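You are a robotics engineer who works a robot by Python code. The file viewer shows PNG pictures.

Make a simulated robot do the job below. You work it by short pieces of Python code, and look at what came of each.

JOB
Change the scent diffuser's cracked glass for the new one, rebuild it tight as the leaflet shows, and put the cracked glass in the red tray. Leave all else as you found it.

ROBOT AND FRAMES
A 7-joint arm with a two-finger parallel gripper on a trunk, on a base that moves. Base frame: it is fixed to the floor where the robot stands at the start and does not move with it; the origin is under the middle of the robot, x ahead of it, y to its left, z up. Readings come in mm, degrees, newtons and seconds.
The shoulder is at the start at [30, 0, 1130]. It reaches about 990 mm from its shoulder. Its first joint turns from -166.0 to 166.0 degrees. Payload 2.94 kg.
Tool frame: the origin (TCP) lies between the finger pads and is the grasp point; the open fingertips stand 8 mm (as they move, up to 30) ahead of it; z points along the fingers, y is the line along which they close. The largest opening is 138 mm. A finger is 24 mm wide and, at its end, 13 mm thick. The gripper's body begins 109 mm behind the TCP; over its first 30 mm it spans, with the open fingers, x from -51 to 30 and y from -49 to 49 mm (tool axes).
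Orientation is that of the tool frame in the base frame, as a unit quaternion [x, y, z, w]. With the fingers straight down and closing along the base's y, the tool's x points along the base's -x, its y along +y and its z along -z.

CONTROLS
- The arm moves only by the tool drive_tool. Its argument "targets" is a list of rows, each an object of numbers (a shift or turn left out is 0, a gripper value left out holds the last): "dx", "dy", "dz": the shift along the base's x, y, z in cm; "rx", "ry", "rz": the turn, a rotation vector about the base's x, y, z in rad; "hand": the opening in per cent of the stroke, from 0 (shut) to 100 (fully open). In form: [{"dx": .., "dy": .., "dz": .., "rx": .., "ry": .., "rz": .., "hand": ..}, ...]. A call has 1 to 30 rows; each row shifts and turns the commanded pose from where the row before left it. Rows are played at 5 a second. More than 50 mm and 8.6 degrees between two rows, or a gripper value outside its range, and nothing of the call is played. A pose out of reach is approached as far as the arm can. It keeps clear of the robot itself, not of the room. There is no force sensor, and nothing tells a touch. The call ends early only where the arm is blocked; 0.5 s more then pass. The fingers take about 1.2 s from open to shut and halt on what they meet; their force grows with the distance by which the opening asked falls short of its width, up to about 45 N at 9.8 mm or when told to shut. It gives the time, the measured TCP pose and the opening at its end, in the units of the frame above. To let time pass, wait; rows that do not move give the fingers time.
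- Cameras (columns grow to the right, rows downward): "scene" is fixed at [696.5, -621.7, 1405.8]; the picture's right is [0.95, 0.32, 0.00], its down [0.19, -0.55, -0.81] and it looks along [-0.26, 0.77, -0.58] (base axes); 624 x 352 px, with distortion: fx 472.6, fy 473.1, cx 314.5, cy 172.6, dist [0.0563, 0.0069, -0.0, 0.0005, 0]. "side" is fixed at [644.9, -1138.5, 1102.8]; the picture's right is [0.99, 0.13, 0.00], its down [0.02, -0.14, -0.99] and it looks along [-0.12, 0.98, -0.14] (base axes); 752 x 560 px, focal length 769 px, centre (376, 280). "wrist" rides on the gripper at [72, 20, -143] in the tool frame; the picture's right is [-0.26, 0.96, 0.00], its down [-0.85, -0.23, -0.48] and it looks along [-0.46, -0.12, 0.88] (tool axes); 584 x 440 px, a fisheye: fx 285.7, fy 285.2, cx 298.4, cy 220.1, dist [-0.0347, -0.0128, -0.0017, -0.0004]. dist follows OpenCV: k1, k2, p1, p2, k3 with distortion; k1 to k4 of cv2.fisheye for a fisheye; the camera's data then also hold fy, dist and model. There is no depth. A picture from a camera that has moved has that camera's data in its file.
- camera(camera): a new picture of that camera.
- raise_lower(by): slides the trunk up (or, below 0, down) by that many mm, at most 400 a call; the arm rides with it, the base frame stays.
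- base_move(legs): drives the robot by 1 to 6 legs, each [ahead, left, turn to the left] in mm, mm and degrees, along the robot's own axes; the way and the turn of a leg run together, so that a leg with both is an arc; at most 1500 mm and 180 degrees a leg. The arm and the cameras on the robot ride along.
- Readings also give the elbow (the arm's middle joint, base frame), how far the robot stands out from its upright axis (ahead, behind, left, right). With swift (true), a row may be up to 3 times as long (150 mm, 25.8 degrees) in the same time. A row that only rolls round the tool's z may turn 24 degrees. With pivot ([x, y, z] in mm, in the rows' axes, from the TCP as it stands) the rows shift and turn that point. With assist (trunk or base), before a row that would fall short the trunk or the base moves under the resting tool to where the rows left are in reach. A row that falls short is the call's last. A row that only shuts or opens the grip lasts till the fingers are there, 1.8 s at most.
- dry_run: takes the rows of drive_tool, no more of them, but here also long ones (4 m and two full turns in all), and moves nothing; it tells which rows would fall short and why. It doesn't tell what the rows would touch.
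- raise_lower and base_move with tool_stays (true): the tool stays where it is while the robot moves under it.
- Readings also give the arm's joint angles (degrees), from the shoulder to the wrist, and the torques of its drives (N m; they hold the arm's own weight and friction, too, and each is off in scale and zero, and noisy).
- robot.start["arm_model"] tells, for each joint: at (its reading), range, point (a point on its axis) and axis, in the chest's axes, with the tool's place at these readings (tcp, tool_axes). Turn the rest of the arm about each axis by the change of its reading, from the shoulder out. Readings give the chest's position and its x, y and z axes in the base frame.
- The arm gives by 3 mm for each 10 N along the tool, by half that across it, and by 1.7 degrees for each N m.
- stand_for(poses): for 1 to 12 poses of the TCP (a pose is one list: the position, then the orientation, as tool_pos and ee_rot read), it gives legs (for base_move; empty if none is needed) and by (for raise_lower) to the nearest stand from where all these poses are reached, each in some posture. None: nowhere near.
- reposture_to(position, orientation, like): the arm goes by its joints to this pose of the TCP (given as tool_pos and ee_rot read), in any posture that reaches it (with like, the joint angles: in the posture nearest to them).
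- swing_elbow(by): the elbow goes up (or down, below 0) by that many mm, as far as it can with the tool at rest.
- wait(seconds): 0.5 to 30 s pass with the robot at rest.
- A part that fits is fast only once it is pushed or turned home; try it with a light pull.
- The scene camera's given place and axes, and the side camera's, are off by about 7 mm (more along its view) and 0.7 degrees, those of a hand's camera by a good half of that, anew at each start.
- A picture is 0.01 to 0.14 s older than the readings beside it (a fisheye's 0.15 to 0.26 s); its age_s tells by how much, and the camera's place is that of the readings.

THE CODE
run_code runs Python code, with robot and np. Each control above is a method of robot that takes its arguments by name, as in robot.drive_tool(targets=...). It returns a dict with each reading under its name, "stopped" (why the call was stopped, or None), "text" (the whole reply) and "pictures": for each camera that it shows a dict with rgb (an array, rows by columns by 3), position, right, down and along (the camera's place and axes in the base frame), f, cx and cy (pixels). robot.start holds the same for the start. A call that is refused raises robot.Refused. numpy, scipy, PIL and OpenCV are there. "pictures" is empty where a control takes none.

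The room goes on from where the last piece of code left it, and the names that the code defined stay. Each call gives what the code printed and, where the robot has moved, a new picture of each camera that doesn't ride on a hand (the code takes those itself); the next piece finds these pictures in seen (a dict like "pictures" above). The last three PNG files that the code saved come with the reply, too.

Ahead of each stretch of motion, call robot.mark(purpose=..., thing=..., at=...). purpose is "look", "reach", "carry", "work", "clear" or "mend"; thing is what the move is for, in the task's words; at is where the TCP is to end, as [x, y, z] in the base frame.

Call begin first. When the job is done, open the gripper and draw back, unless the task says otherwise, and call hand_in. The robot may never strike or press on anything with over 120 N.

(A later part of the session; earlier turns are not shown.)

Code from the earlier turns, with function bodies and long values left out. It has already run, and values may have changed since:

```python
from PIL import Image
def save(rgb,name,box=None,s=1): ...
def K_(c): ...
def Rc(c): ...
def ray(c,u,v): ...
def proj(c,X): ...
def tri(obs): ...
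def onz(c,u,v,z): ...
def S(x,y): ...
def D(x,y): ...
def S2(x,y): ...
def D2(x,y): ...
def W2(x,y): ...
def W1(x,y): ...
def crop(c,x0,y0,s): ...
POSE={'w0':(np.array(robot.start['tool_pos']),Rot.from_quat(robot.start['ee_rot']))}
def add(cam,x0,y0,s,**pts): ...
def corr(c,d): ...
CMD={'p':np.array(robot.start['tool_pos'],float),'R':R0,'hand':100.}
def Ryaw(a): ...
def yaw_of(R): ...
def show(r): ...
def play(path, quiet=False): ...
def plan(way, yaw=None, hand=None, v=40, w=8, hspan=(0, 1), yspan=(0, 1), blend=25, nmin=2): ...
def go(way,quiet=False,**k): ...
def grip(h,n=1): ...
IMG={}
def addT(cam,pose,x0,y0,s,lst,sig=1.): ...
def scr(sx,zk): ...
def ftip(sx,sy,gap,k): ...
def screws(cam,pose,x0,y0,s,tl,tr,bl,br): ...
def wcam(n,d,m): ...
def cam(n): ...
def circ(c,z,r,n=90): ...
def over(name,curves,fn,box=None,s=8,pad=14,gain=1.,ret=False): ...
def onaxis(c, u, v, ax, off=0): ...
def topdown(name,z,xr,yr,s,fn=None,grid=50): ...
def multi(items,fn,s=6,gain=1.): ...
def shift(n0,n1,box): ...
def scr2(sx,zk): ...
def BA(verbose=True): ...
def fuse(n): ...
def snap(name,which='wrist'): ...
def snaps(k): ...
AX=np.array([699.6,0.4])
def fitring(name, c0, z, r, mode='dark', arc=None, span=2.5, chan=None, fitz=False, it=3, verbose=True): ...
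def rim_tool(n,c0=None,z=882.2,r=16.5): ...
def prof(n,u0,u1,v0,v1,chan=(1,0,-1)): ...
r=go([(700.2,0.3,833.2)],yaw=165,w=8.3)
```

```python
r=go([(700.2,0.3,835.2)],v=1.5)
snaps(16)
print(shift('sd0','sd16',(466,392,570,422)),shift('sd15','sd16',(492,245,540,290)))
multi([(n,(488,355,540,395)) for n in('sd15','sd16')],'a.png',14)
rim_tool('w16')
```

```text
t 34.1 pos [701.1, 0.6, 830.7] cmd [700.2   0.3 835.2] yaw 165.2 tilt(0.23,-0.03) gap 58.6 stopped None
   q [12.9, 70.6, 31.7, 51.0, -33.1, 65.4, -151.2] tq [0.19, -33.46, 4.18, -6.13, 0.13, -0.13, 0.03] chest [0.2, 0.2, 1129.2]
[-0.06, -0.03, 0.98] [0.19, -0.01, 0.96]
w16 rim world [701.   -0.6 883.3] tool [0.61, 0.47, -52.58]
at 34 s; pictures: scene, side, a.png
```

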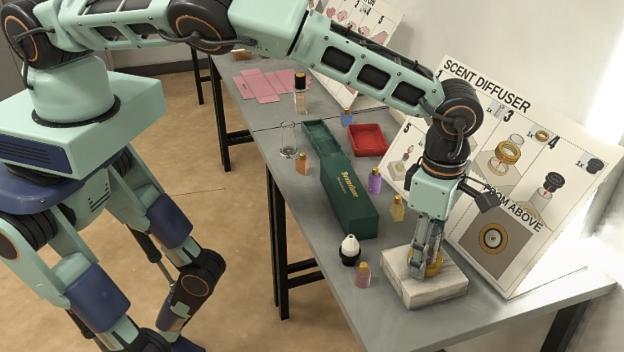

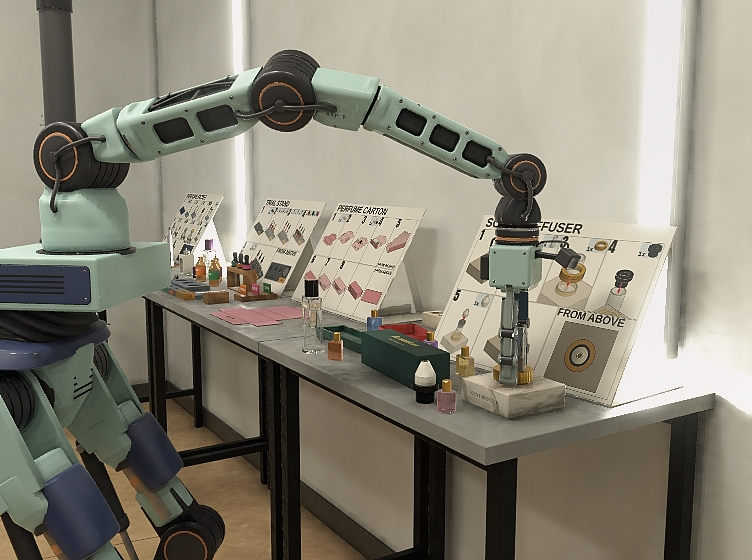

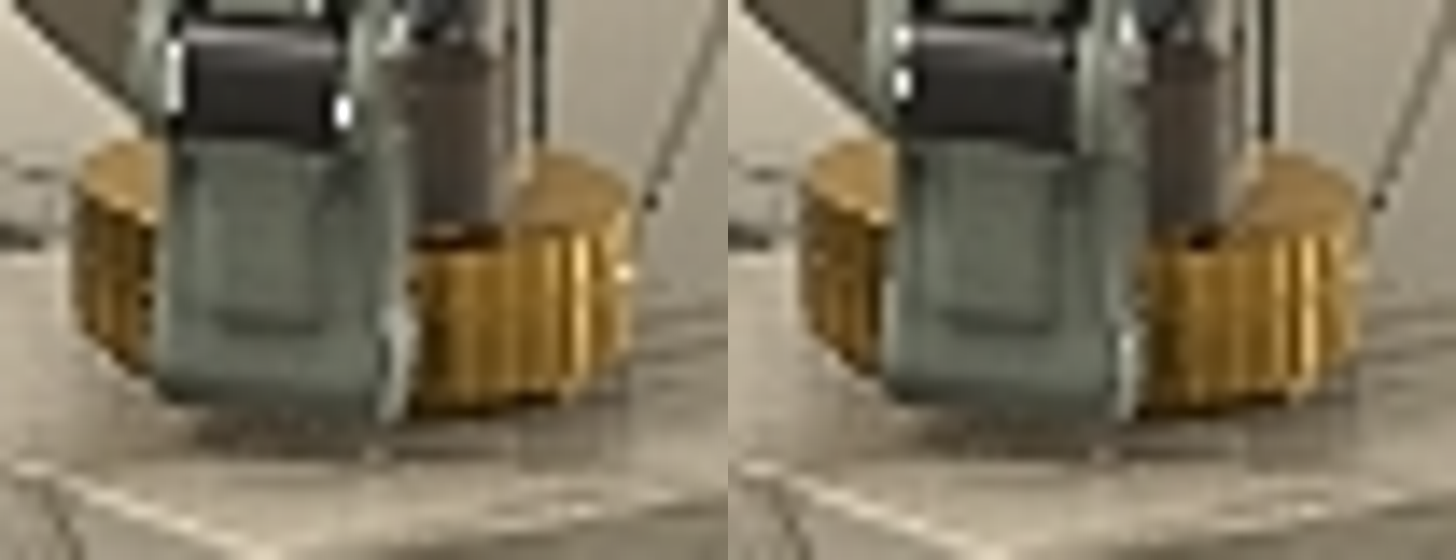

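```python
def roll(yaw,w=22,hand=None,quiet=False):
    y0=CMD['yaw'];n=int(max(2,np.ceil(abs(yaw-y0)/w*1.2)));t=np.arange(1,n+1)/n;a=.16;vm=1/(1-a)
    f=np.where(t<a,vm*t*t/(2*a),np.where(t>1-a,1-vm*(1-t)**2/(2*a),vm*(t-a/2)))
    h=CMD['hand'] if hand is None else hand
    r=play([(CMD['p'],Ryaw(y0+(yaw-y0)*k),h) for k in f],quiet);CMD['yaw']=yaw;return r
r=play([(np.array([700.1,0.2,831.2]),CMD['R'],35)])
r=grip(53)
r=roll(-163)
r=grip(35)
snaps(17)
rim_tool('w17')
multi([(n,(470,330,560,410)) for n in('sd11','sd17')],'a.png',8)
```

```text
t 34.6 pos [701.1, 0.6, 830.7] cmd [700.1   0.2 831.2] yaw 165.1 tilt(0.23,-0.03) gap 58.6 stopped None
   q [12.8, 70.8, 31.7, 50.7, -33.1, 65.6, -151.3] tq [-0.21, -27.97, 3.17, -5.6, -0.12, -0.64, -0.02] chest [-0.5, 0.2, 1129.4]
t 35.4 pos [699.9, -0.0, 830.5] cmd [700.1   0.2 831.2] yaw 165.1 tilt(0.23,-0.03) gap 72.9 stopped None
   q [12.9, 70.7, 31.7, 51.0, -33.1, 65.3, -151.2] tq [0.07, -28.47, 3.33, -4.72, 0.06, -0.09, 0.0] chest [-0.3, 0.2, 1129.3]
t 39.3 pos [700.1, 0.4, 830.6] cmd [700.1   0.2 831.2] yaw -163.0 tilt(0.19,0.26) gap 72.9 stopped None
   q [-10.3, 69.4, -25.1, 51.0, 26.5, 64.0, 151.6] tq [0.02, -27.67, -2.55, -5.42, 0.24, 0.06, 0.0] chest [-0.3, 0.2, 1129.1]
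t 40.1 pos [700.2, 0.5, 830.7] cmd [700.1   0.2 831.2] yaw -163.0 tilt(0.19,0.26) gap 58.1 stopped None
   q [-10.3, 69.4, -25.1, 51.0, 26.5, 64.0, 151.6] tq [-0.09, -27.86, -2.54, -5.26, -0.05, 0.03, -0.01] chest [-0.3, 0.2, 1129.1]
w17 rim world [701.   -0.2 883.3] tool [0.86, 0.06, -53.12]
at 40 s; pictures: scene, side, a.png
```

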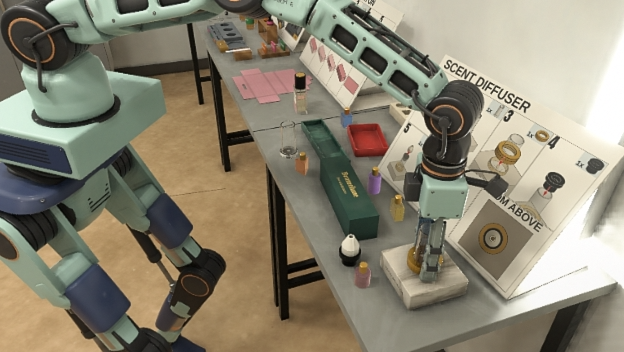

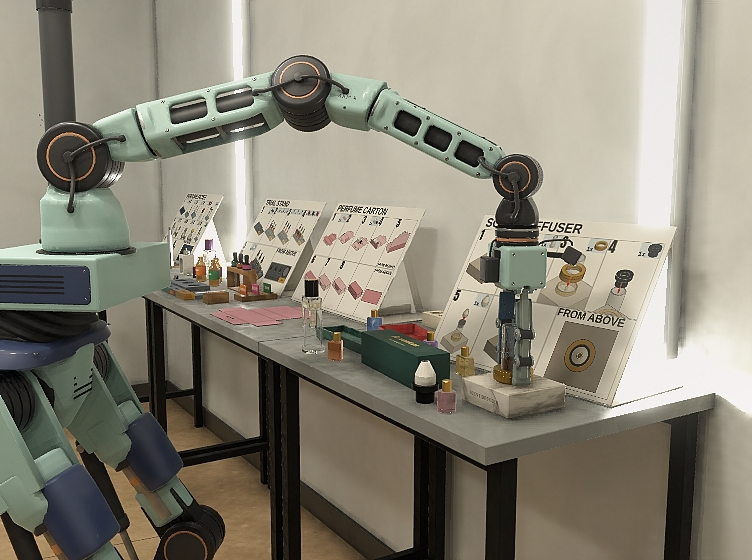

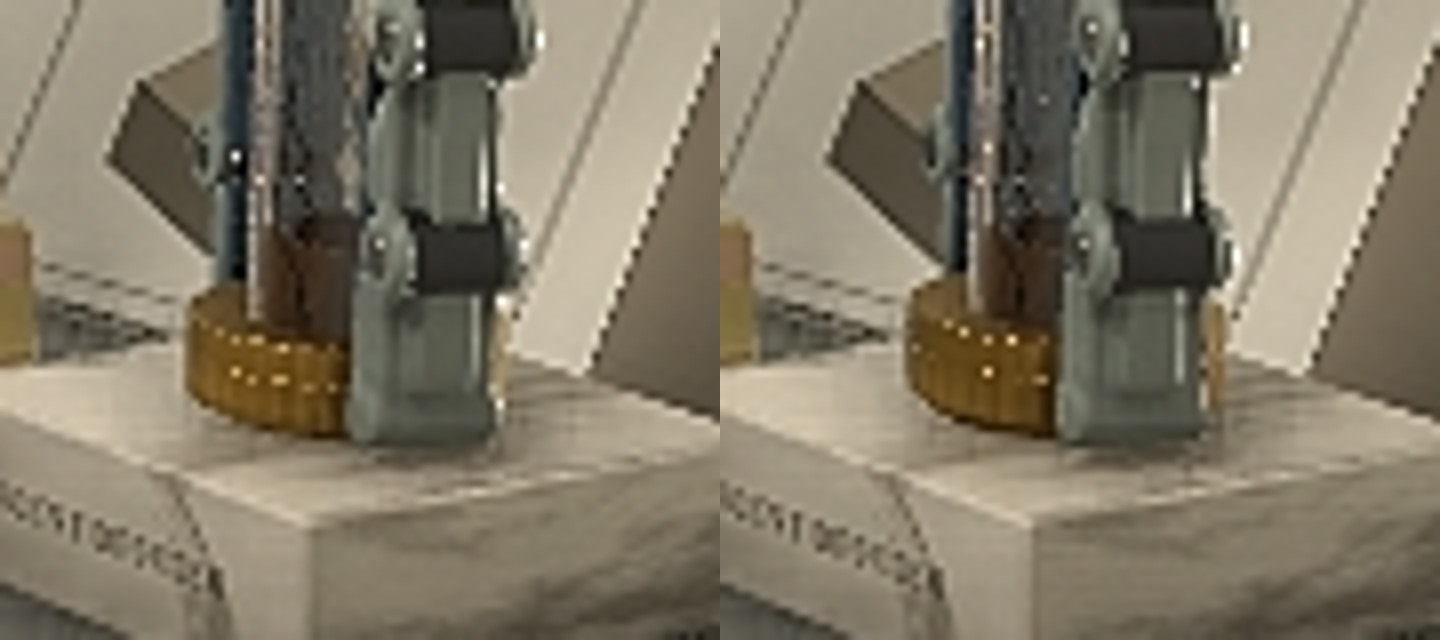

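```python
TURN=325.
k=18
y0=CMD['yaw']
for y,z in [(-100,834.0),(-35,834.3),(30,834.6),(97,834.9),(165,835.2)]:
    r=go([(700.1,0.2,z)],yaw=y,w=8.4)
    snaps(k); t=rim_tool('w%d'%k); k+=1
    print('turned',TURN+y-y0)
    if z-r['tool_pos'][2]<1.6 and t[2]>-51.3: print('free?');break
TURN+=CMD['yaw']-y0
multi([(n,(488,350,540,395)) for n in('sd9','sd%d'%(k-1))],'a.png',14)
```

```text
t 42.4 pos [700.1, 0.8, 829.9] cmd [700.1   0.2 834. ] yaw -99.8 tilt(-0.07,0.09) gap 58.1 stopped None
   q [-6.0, 68.1, -14.3, 50.5, 15.0, 63.0, 93.5] tq [0.68, -33.89, -2.14, -7.77, -0.42, -0.57, -0.02] chest [0.2, 0.3, 1129.1]
w18 rim world [700.9   0.6 882.9] tool [0.58, -0.1, -52.82]
turned 388.0
t 44.8 pos [699.8, 0.7, 830.1] cmd [700.1   0.2 834.3] yaw -35.2 tilt(-0.14,-0.07) gap 58.1 stopped None
   q [-1.3, 67.3, -2.8, 50.8, 2.8, 62.0, 34.0] tq [0.37, -35.26, -0.26, -8.11, -0.2, -0.72, -0.03] chest [1.0, -0.2, 1130.4]
w19 rim world [699.1   0.9 883. ] tool [0.81, -0.01, -52.57]
turned 453.0
t 47.2 pos [699.7, 0.4, 830.4] cmd [700.1   0.2 834.6] yaw 29.9 tilt(-0.08,-0.14) gap 58.1 stopped None
   q [3.6, 67.4, 8.8, 51.1, -9.5, 62.1, -25.8] tq [0.23, -33.97, 1.31, -7.66, -0.32, -0.97, -0.03] chest [0.8, -0.2, 1130.4]
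w20 rim world [699.   -0.4 883.7] tool [1.43, 0.26, -52.75]
turned 518.0
t 49.6 pos [700.3, 0.1, 831.4] cmd [700.1   0.2 834.9] yaw 97.0 tilt(0.25,-0.07) gap 58.1 stopped None
   q [8.6, 68.4, 20.5, 51.5, -21.5, 62.9, -87.7] tq [0.31, -32.71, 2.64, -6.94, -0.39, -0.67, -0.03] chest [0.8, -0.2, 1130.4]
w21 rim world [700.2  -1.8 883.4] tool [1.31, 0.18, -52.41]
turned 585.0
t 52.0 pos [700.6, 0.2, 831.7] cmd [700.1   0.2 835.2] yaw 165.2 tilt(0.14,0.21) gap 58.1 stopped None
   q [13.6, 70.5, 33.2, 51.4, -34.3, 65.7, -150.9] tq [0.13, -31.98, 4.33, -6.39, -0.27, -0.43, -0.04] chest [0.2, -0.0, 1127.0]
w22 rim world [701.5  -0.3 882.9] tool [0.89, 0.1, -51.87]
turned 653.0
at 52 s; pictures: scene, side, a.png
```

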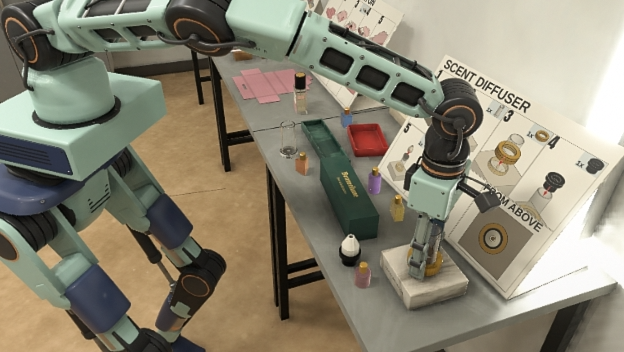

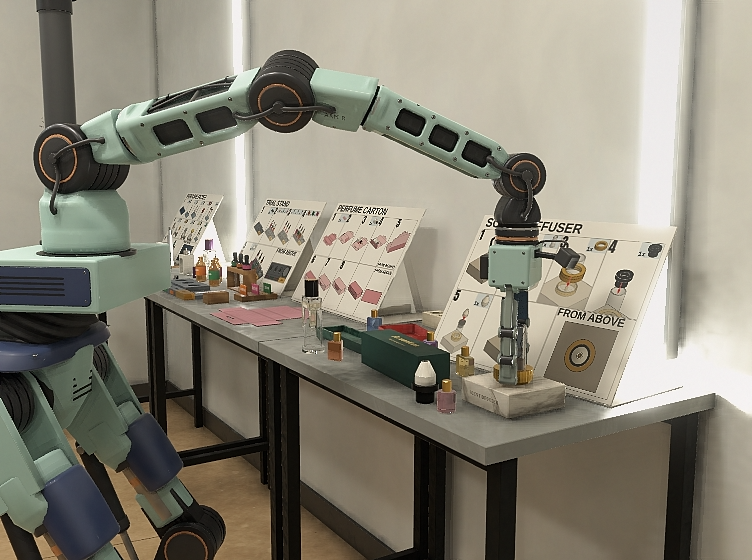

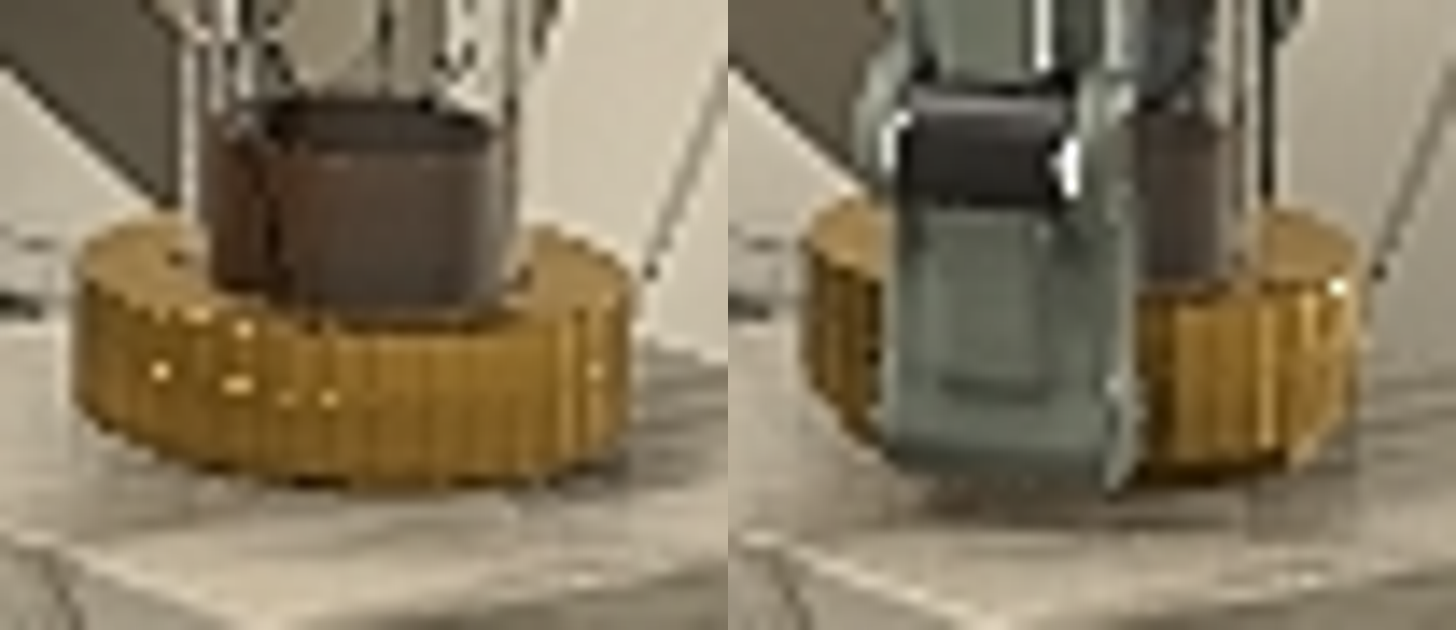

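```python
r=play([(np.array([700.1,0.2,832.2]),CMD['R'],35)],quiet=True)
r=grip(53)
r=roll(-163)
r=grip(35)
snaps(23); t0=rim_tool('w23')
k=24
y0=CMD['yaw']
for y,z in [(-85,834.2),(0,834.5),(82,834.8),(165,835.2)]:
    r=go([(700.1,0.2,z)],yaw=y,w=8.4)
    snaps(k); t=rim_tool('w%d'%k); k+=1
    print('turned',TURN+y-y0)
    if t[2]-t0[2]>1.2+(y-y0)*1.3/360: print('free?');break
TURN+=CMD['yaw']-y0
print(shift('sd0','sd%d'%(k-1),(466,392,570,422)))
multi([(n,(488,350,540,395)) for n in('sd9','sd%d'%(k-1))],'a.png',14)
```

```text
t 52.9 pos [700.4, -1.1, 828.8] cmd [700.1   0.2 832.2] yaw 165.2 tilt(0.14,0.21) gap 73.7 stopped None
   q [13.5, 70.8, 33.1, 51.1, -34.3, 65.6, -151.0] tq [-0.09, -28.44, 3.46, -4.65, 0.04, -0.13, 0.01] chest [-0.5, 0.8, 1127.7]
t 56.9 pos [699.2, -0.4, 829.6] cmd [700.1   0.2 832.2] yaw -163.0 tilt(0.21,0.15) gap 73.7 stopped None
   q [-10.0, 69.1, -24.4, 51.3, 25.7, 63.7, 151.8] tq [-0.44, -27.47, -2.11, -5.37, 0.01, 0.13, -0.01] chest [0.3, -0.8, 1129.6]
t 57.7 pos [699.3, -0.1, 829.6] cmd [700.1   0.2 832.2] yaw -162.9 tilt(0.19,0.26) gap 58.8 stopped None
   q [-10.0, 69.1, -24.3, 51.3, 25.7, 63.7, 151.8] tq [-0.19, -28.2, -2.5, -5.06, -0.07, -0.17, 0.0] chest [0.3, -0.8, 1129.6]
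w23 rim world [701.1  -0.  882.5] tool [1.38, 0.13, -53.12]
t 60.6 pos [699.6, -0.2, 830.0] cmd [700.1   0.2 834.2] yaw -84.7 tilt(-0.16,-0.01) gap 58.8 stopped None
   q [-4.5, 67.8, -10.8, 50.6, 11.3, 62.6, 79.9] tq [0.04, -32.62, -0.83, -7.0, 0.06, -0.25, -0.04] chest [0.7, -0.8, 1129.6]
w24 rim world [699.7   1.2 882.9] tool [1.17, -0.08, -52.63]
turned 731.0
t 63.6 pos [700.9, 0.5, 831.4] cmd [700.1   0.2 834.5] yaw -0.0 tilt(0.00,-0.23) gap 58.8 stopped None
   q [1.7, 67.2, 4.2, 50.9, -4.6, 62.0, 2.1] tq [0.68, -29.55, 0.26, -5.52, -0.45, 1.05, -0.05] chest [0.8, -0.7, 1129.6]
w25 rim world [698.5   0.7 883.4] tool [1.84, 0.2, -52.93]
turned 816.0
t 66.4 pos [700.6, 0.7, 831.8] cmd [700.1   0.2 834.8] yaw 82.1 tilt(0.16,-0.01) gap 58.8 stopped None
   q [7.8, 68.1, 18.7, 51.4, -19.6, 62.8, -73.5] tq [0.36, -29.92, 2.04, -5.99, -0.42, -0.08, -0.05] chest [0.5, -0.8, 1129.6]
w26 rim world [700.2  -1.4 883.4] tool [1.64, 0.23, -52.37]
turned 898.0
t 69.2 pos [699.4, -0.1, 831.7] cmd [700.1   0.2 835.2] yaw 164.9 tilt(-0.08,0.24) gap 58.8 stopped None
   q [13.2, 70.6, 32.2, 51.2, -33.3, 65.4, -151.2] tq [0.03, -28.13, 3.89, -5.14, -0.1, -0.24, -0.03] chest [0.3, -0.8, 1129.7]
w27 rim world [701.4  -1.  883. ] tool [1.29, 0.07, -51.94]
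turned 981.0
[-0.01, -0.01, 0.98]
at 69 s; pictures: scene, side, a.png
```

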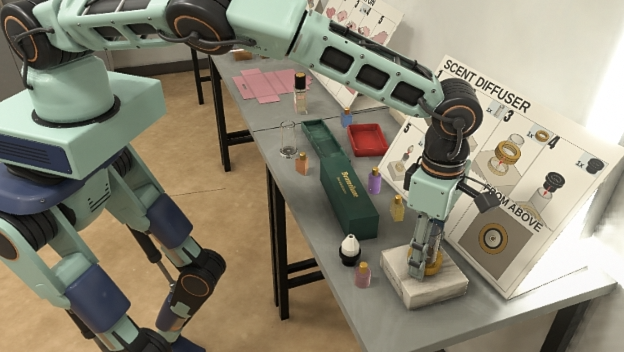

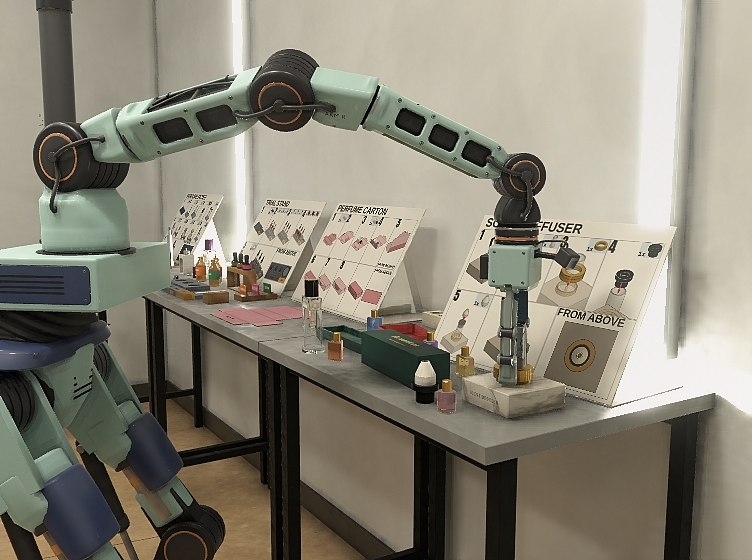

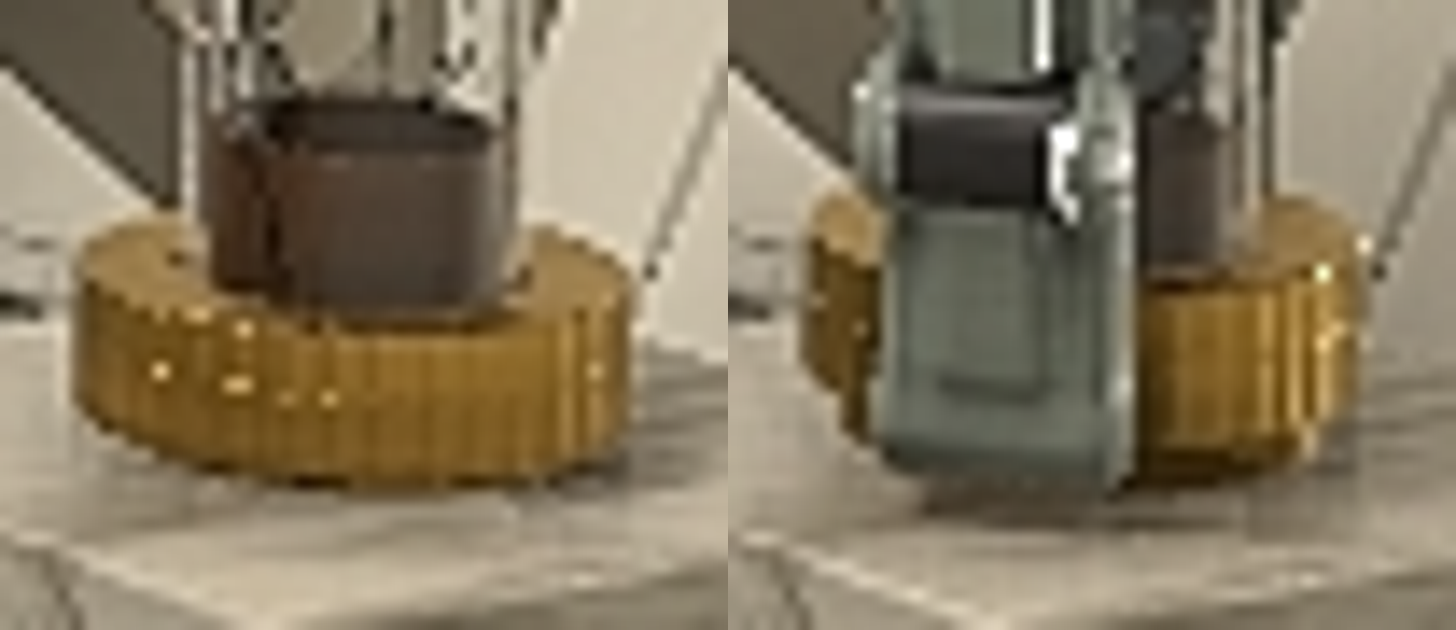

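```python
r=go([(700.1,0.2,838.0)],v=1.5)
snaps(28)
print(shift('sd0','sd28',(466,392,570,422)),shift('sd27','sd28',(492,245,540,290)))
multi([(n,(488,350,540,395)) for n in('sd27','sd28')],'a.png',14)
rim_tool('w28')
```

```text
t 70.0 pos [699.4, 0.0, 831.7] cmd [700.1   0.2 838. ] yaw 165.1 tilt(-0.08,0.24) gap 58.8 stopped None
   q [13.3, 70.4, 32.2, 51.4, -33.3, 65.3, -151.2] tq [0.05, -33.03, 4.33, -5.87, 0.29, -0.03, 0.02] chest [0.8, -0.8, 1129.6]
[-0.02, -0.01, 0.98] [0.14, 0.0, 0.96]
w28 rim world [701.4  -1.  882.9] tool [1.27, 0.1, -51.89]
at 70 s; pictures: scene, side, a.png
```

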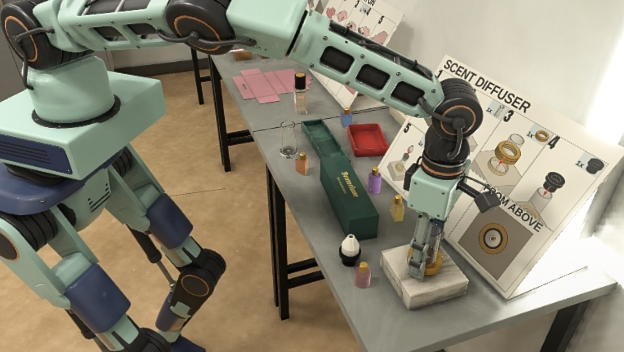

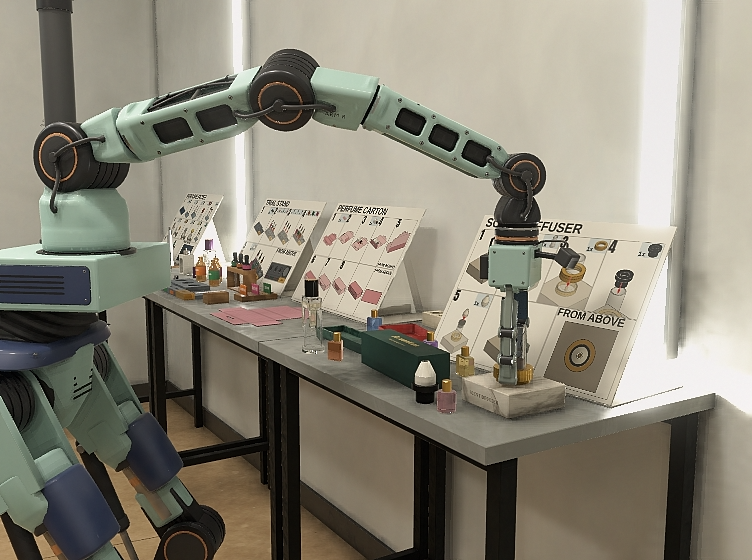

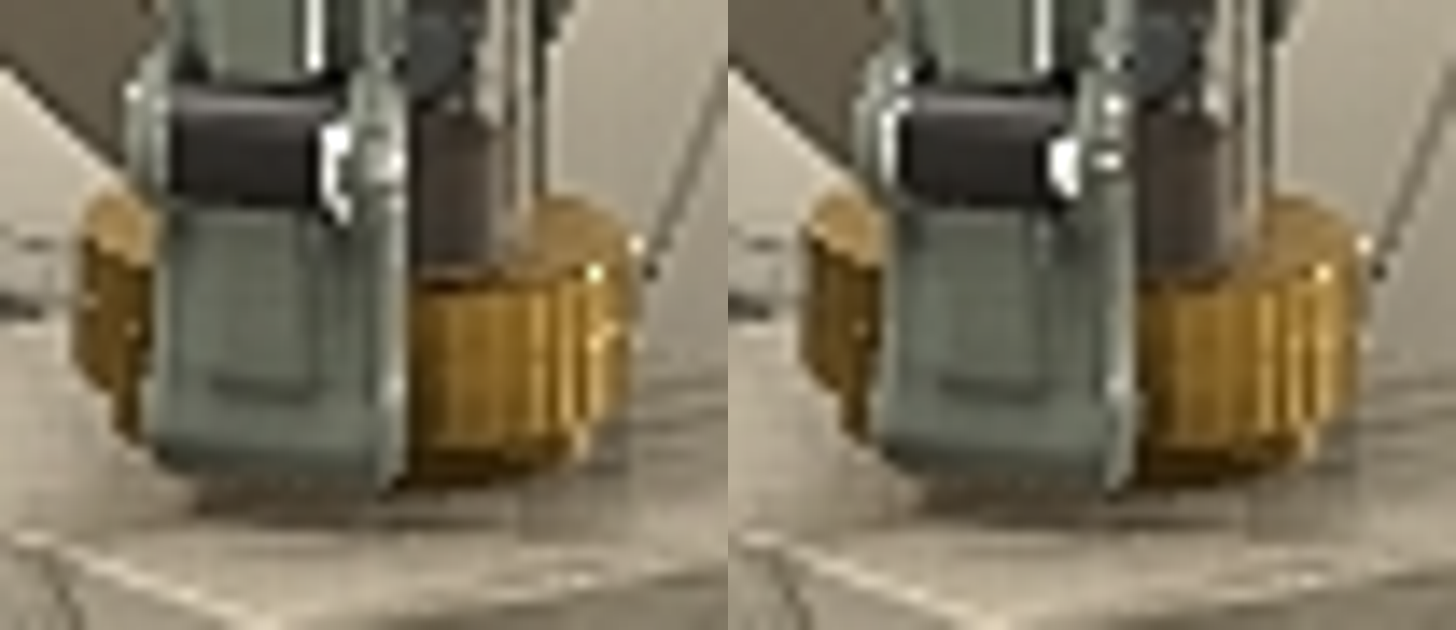

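```python
def stroke(k,z0,stops=(-55,55,165),pull=2.8):
    global TURN
    play([(np.array([700.1,0.2,z0]),CMD['R'],35)],quiet=True)
    play([(CMD['p'],CMD['R'],53)],quiet=True)
    roll(-163,quiet=True)
    r=grip(35)
    snaps(k); t0=rim_tool('w%d'%k); k+=1
    y0=CMD['yaw']; free=False
    for y in stops:
        z=z0+pull+(y-y0)*1.3/360
        # the first row also sets the light pull
        yy=CMD['yaw']; n=int(np.ceil((y-yy-10)/18)); P_=np.array([700.1,0.2,z])
        ys=[yy+5]+list(np.linspace(yy+5,y-5,n+1)[1:])+[y]
        r=play([(P_,Ryaw(a),35) for a in ys]); CMD['yaw']=y
        snaps(k); t=rim_tool('w%d'%k); k+=1
        print('turned',TURN+y-y0)
        if t[2]-t0[2]>1.3+(y-y0)*1.3/360: print('free?');free=True;break
    TURN+=CMD['yaw']-y0
    print(shift('sd0','sd%d'%(k-1),(466,392,570,422)))
    multi([(n,(488,350,540,395)) for n in('sd9','sd%d'%(k-1))],'a.png',14)
    return k,free
k,free=stroke(29,835.3)
```

```text
t 76.3 pos [700.2, 0.4, 831.5] cmd [700.1   0.2 835.3] yaw -163.0 tilt(0.19,0.26) gap 58.0 stopped None
   q [-10.3, 69.1, -25.2, 51.1, 26.5, 64.2, 151.7] tq [0.11, -27.96, -2.74, -5.14, -0.22, -0.21, 0.0] chest [-0.2, -0.7, 1127.9]
w29 rim world [700.9  -0.1 883.1] tool [0.95, 0.14, -51.02]
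t 78.4 pos [699.5, -0.0, 835.6] cmd [700.1   0.2 838.5] yaw -54.9 tilt(0.00,0.00) gap 58.0 stopped None
   q [-2.7, 66.9, -6.4, 50.9, 6.6, 62.5, 52.0] tq [-0.34, -29.73, -0.45, -5.73, 0.06, -0.1, -0.04] chest [-0.1, -0.8, 1128.0]
w30 rim world [699.1   1.4 882.1] tool [1.56, -0.03, -46.86]
turned 1089.0
free?
[-0.0, -0.01, 0.98]
at 78 s; pictures: scene, side, a.png
```

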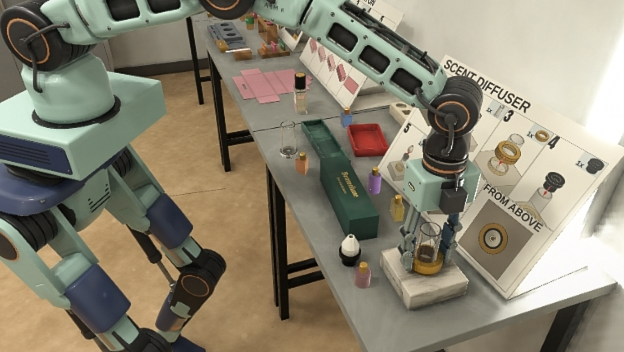

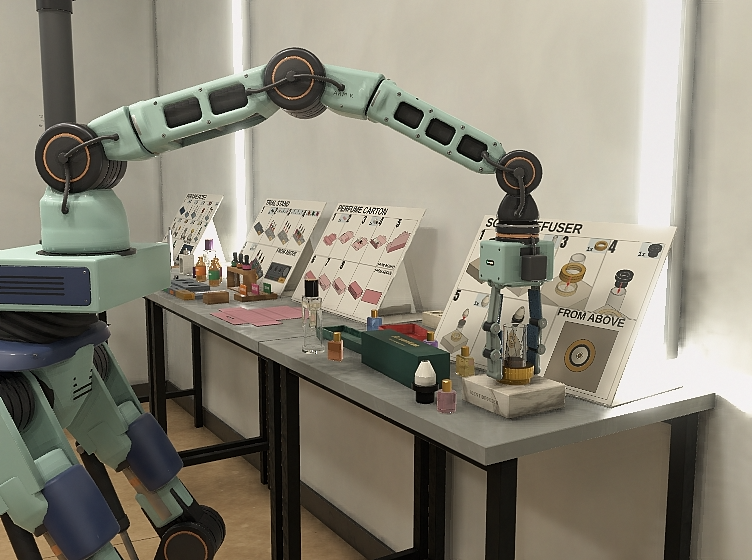

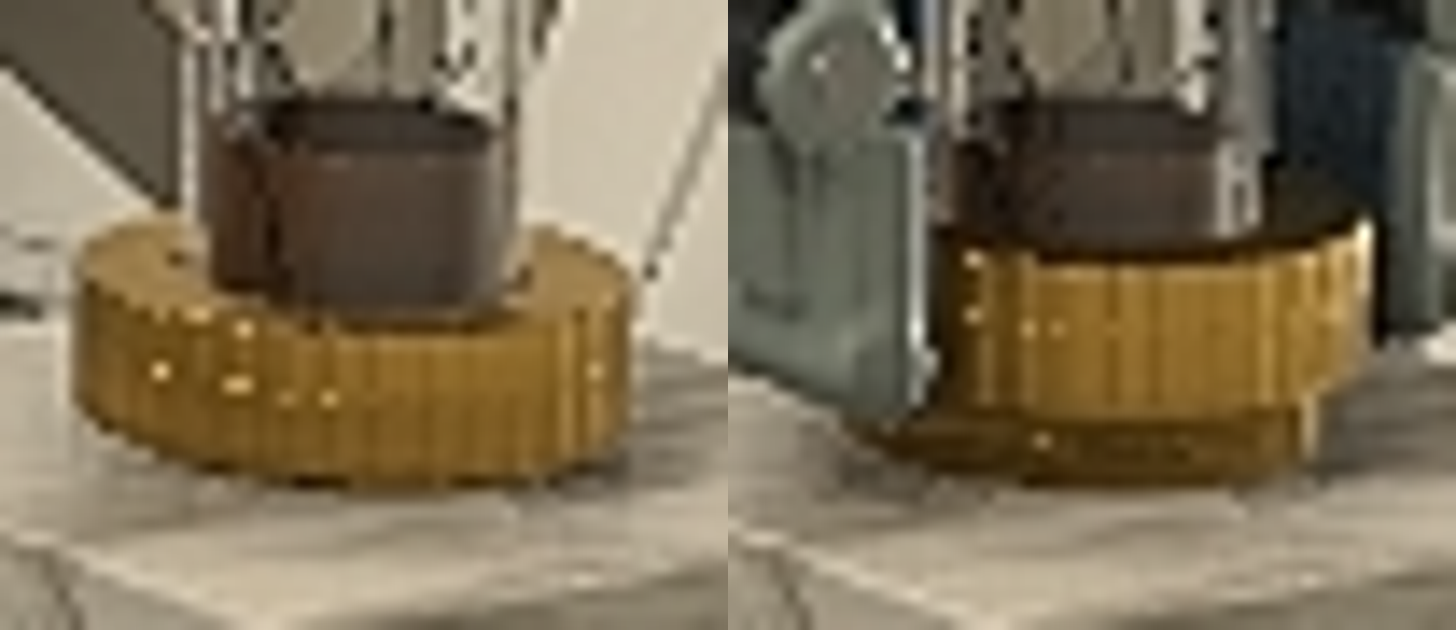

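```python
CMD['p']=np.array([699.7,0.1,835.8])
robot.mark(purpose='carry',thing='the gold collar, off the glass and to a free spot on the table',at=[672,-128,791])
r=go([(699.7,0.3,926)],v=14)
snaps(31)
multi([(n,(470,290,560,410)) for n in('sd30','sd31')],'a.png',7)
save(IMG['w31']['rgb'],'b.png',(150,60,450,330),4)
```

```text
t 80.6 pos [699.1, -0.7, 926.2] cmd [699.7   0.3 926. ] yaw -54.9 tilt(0.00,0.00) gap 58.0 stopped None
   q [-2.8, 59.8, -6.9, 49.6, 6.3, 70.9, 52.2] tq [-0.09, -28.22, -0.41, -6.23, 0.11, -0.05, -0.02] chest [-0.2, -0.8, 1127.9]
at 81 s; pictures: scene, side, a.png, b.png
```

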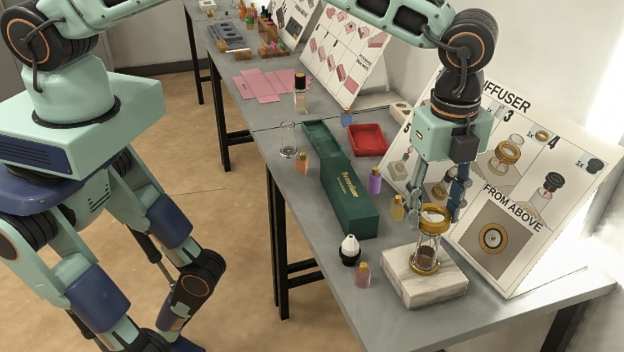

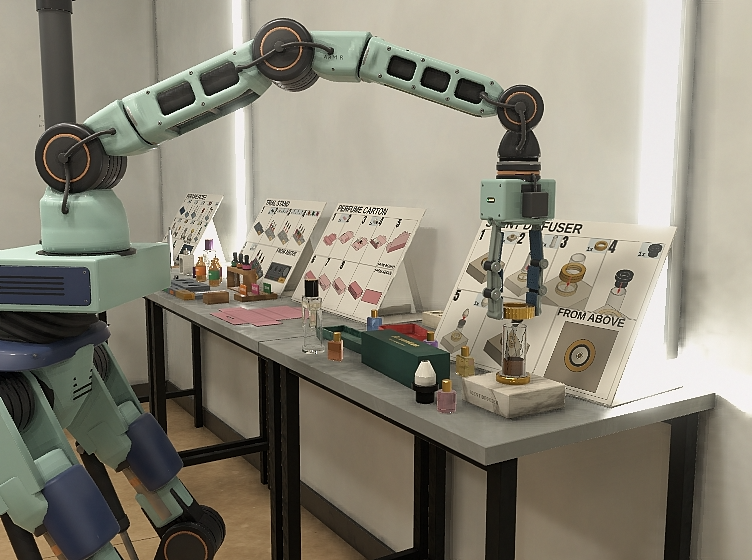

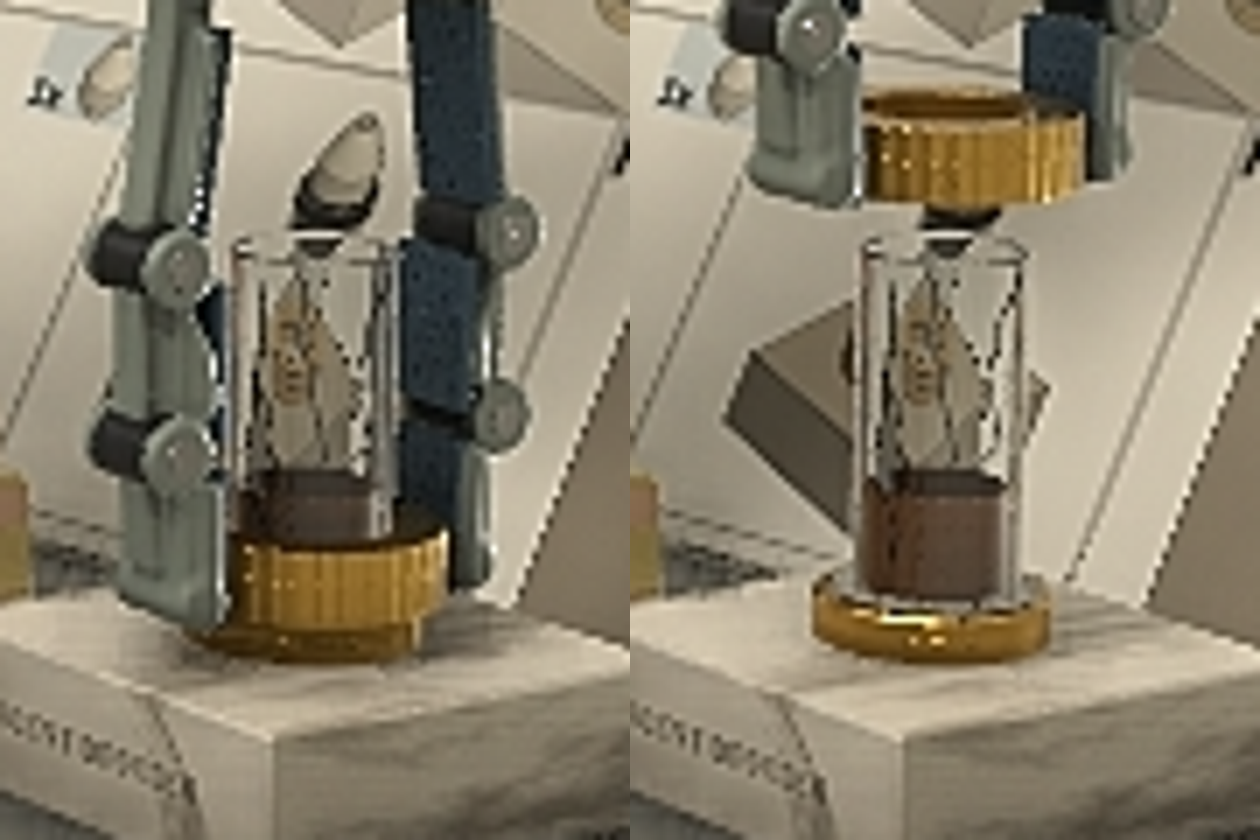

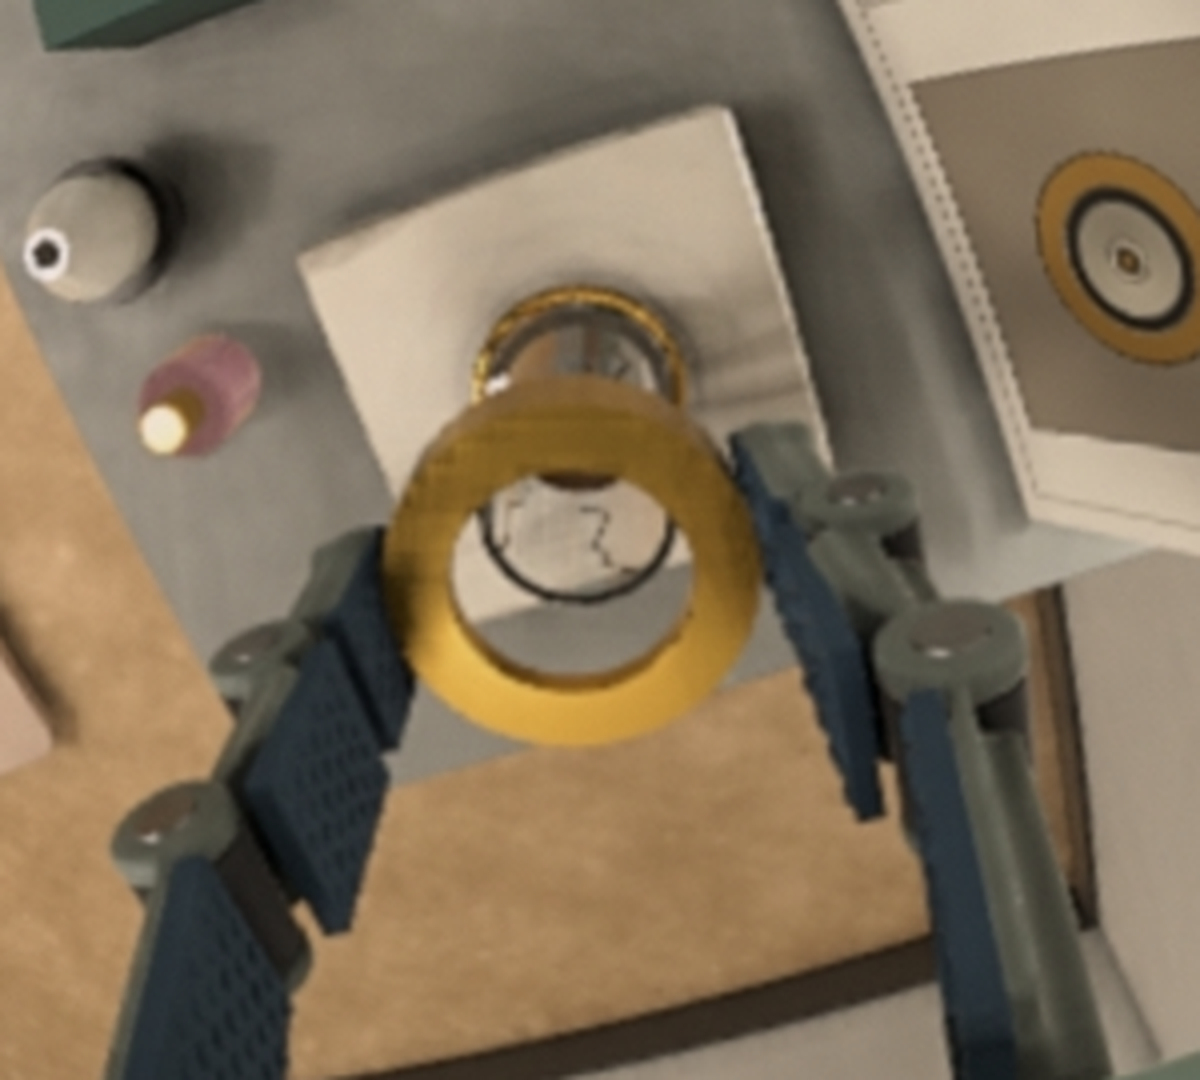

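```python
PA=np.array([673.,-126.])
r=go([(690,-45,930),(PA[0],PA[1],895),(PA[0],PA[1],795.5)],yaw=-108,yspan=(0,.75),v=30,blend=35)
snaps(32)
p=POSE['w32'][0]
over('sd32',[circ(p,760.2,29.4),circ(p,p[2]-29,29.4)],'a.png',box=(465,385,565,450),s=11)
save(IMG['w32']['rgb'],'b.png',None,2)
```

```text
t 83.2 pos [673.1, -126.5, 794.1] cmd [ 673.  -126.   795.5] yaw -107.8 tilt(-0.12,-0.23) gap 58.0 stopped None
   q [3.7, 68.7, -15.7, 56.1, 17.1, 57.2, 88.6] tq [-0.07, -29.62, -1.48, -5.41, 0.14, -0.08, -0.04] chest [-0.0, -0.8, 1127.9]
sd32 box (465, 385, 565, 450) s 11
at 83 s; pictures: scene, side, a.png, b.png
```

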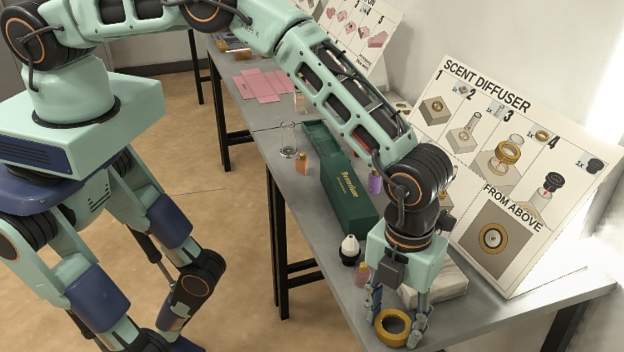

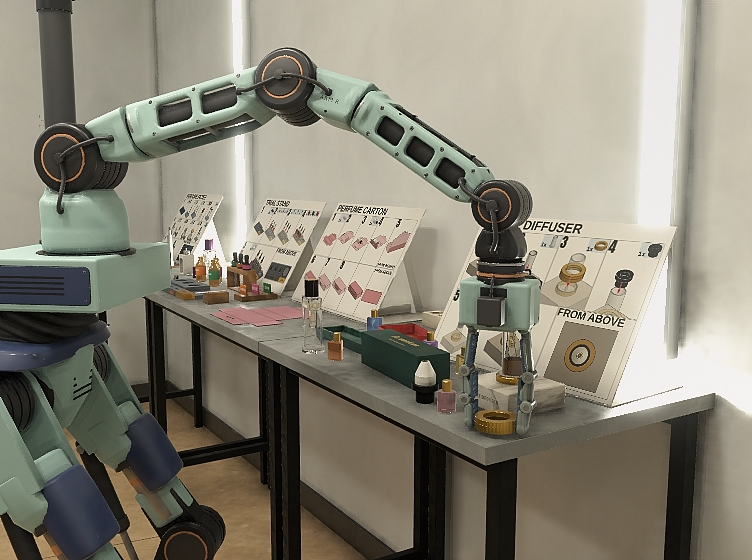

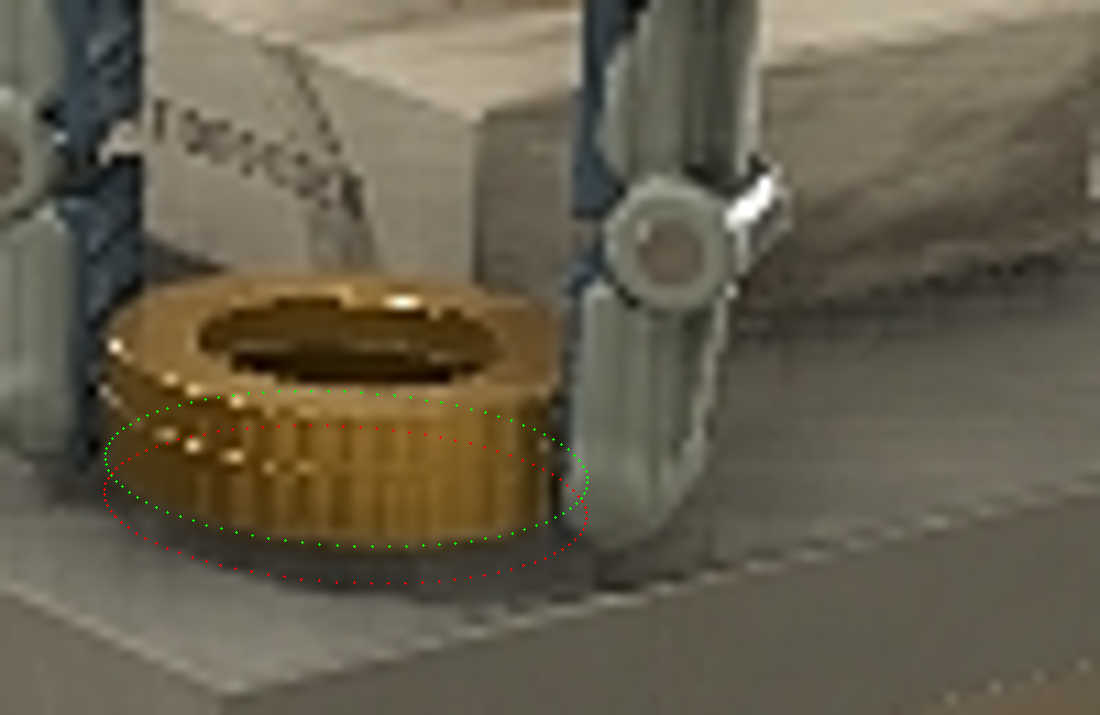

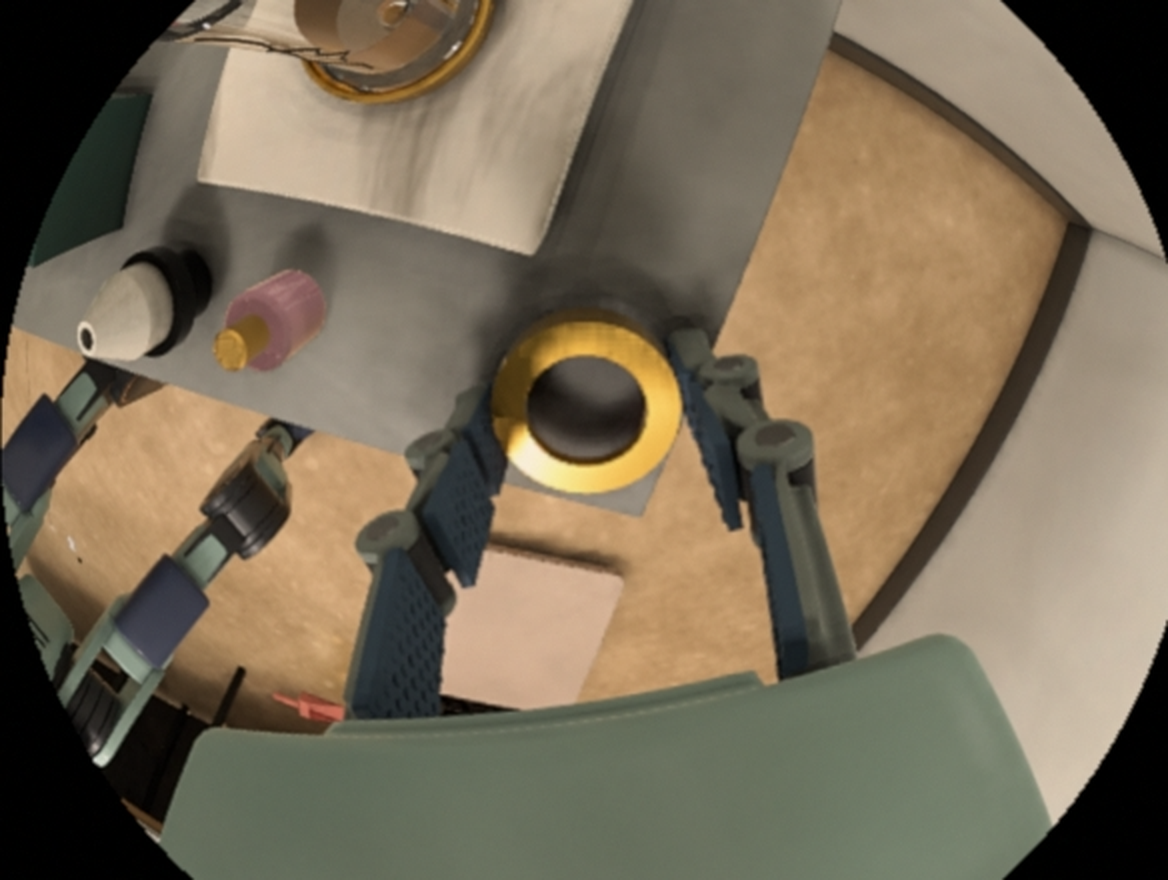

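```python
r=go([(PA[0],PA[1],790.7)],v=3)
snaps(33)
robot.mark(purpose='clear',thing='the gold collar',at=[673,-126,850])
r=grip(54)
snaps(34)
multi([(n,(465,395,545,445)) for n in('sd33','sd34')],'a.png',9)
f=crop(None,250,70,6)
print('tray rim',[onz(cam('scene'),*f(*q),782) for q in [(585,330),(765,322),(832,462),(630,475)]])
g=crop(None,280,260,6)
print(tri([(cam('scene'),*f(765,322)),(cam('side'),*g(800,383))]))
print(tri([(cam('scene'),*f(585,330)),(cam('side'),*g(592,398))]))
NG=tri([(cam('scene'),*f(233,497)),(cam('side'),*g(200,540)),(cam('w0'),*crop(None,474,60,6)(430,325))]);print(NG)
NG=NG[0][:2]
cur=[circ(NG,760.2,21.5),circ(NG,845,17.5)]
a=over('sd0',cur,None,box=(290,290,335,365),s=12,ret=True);b=over('sc0',cur,None,box=(268,105,313,180),s=12,ret=True)
Image.fromarray(np.hstack([a,b])).save('b.png')
```

```text
t 84.3 pos [674.1, -126.3, 789.3] cmd [ 673.  -126.   790.7] yaw -107.8 tilt(-0.12,-0.23) gap 58.0 stopped None
   q [3.8, 69.3, -15.7, 55.8, 17.2, 56.9, 88.6] tq [0.04, -28.18, -1.54, -5.56, 0.13, -0.08, -0.02] chest [-0.2, -0.8, 1128.0]
t 84.8 pos [674.2, -126.4, 789.5] cmd [ 673.  -126.   790.7] yaw -107.8 tilt(-0.12,-0.23) gap 74.3 stopped None
   q [3.8, 69.3, -15.7, 55.7, 17.2, 56.9, 88.6] tq [-0.18, -27.61, -1.54, -5.3, 0.08, 0.06, 0.0] chest [-0.2, -0.8, 1128.0]
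tray rim [array([434.9, 459.9, 782. ]), array([509. , 493.3, 782. ]), array([561. , 386.8, 782. ]), array([484.7, 349.6, 782. ])]
(array([508. , 493.5, 782.1]), [array([-0.4, -0.1]), array([0.5, 0.1])])
(array([435. , 460.4, 781.6]), [array([0.1, 0. ]), array([-0.1, -0. ])])
(array([325.1, 309.6, 761.7]), [array([0.2, 0. ]), array([ 0.1, -0.3]), array([-0.2, -0.3])])
sd0 box (290, 290, 335, 365) s 12
sc0 box (268, 105, 313, 180) s 12
at 85 s; pictures: scene, side, a.png, b.png
```

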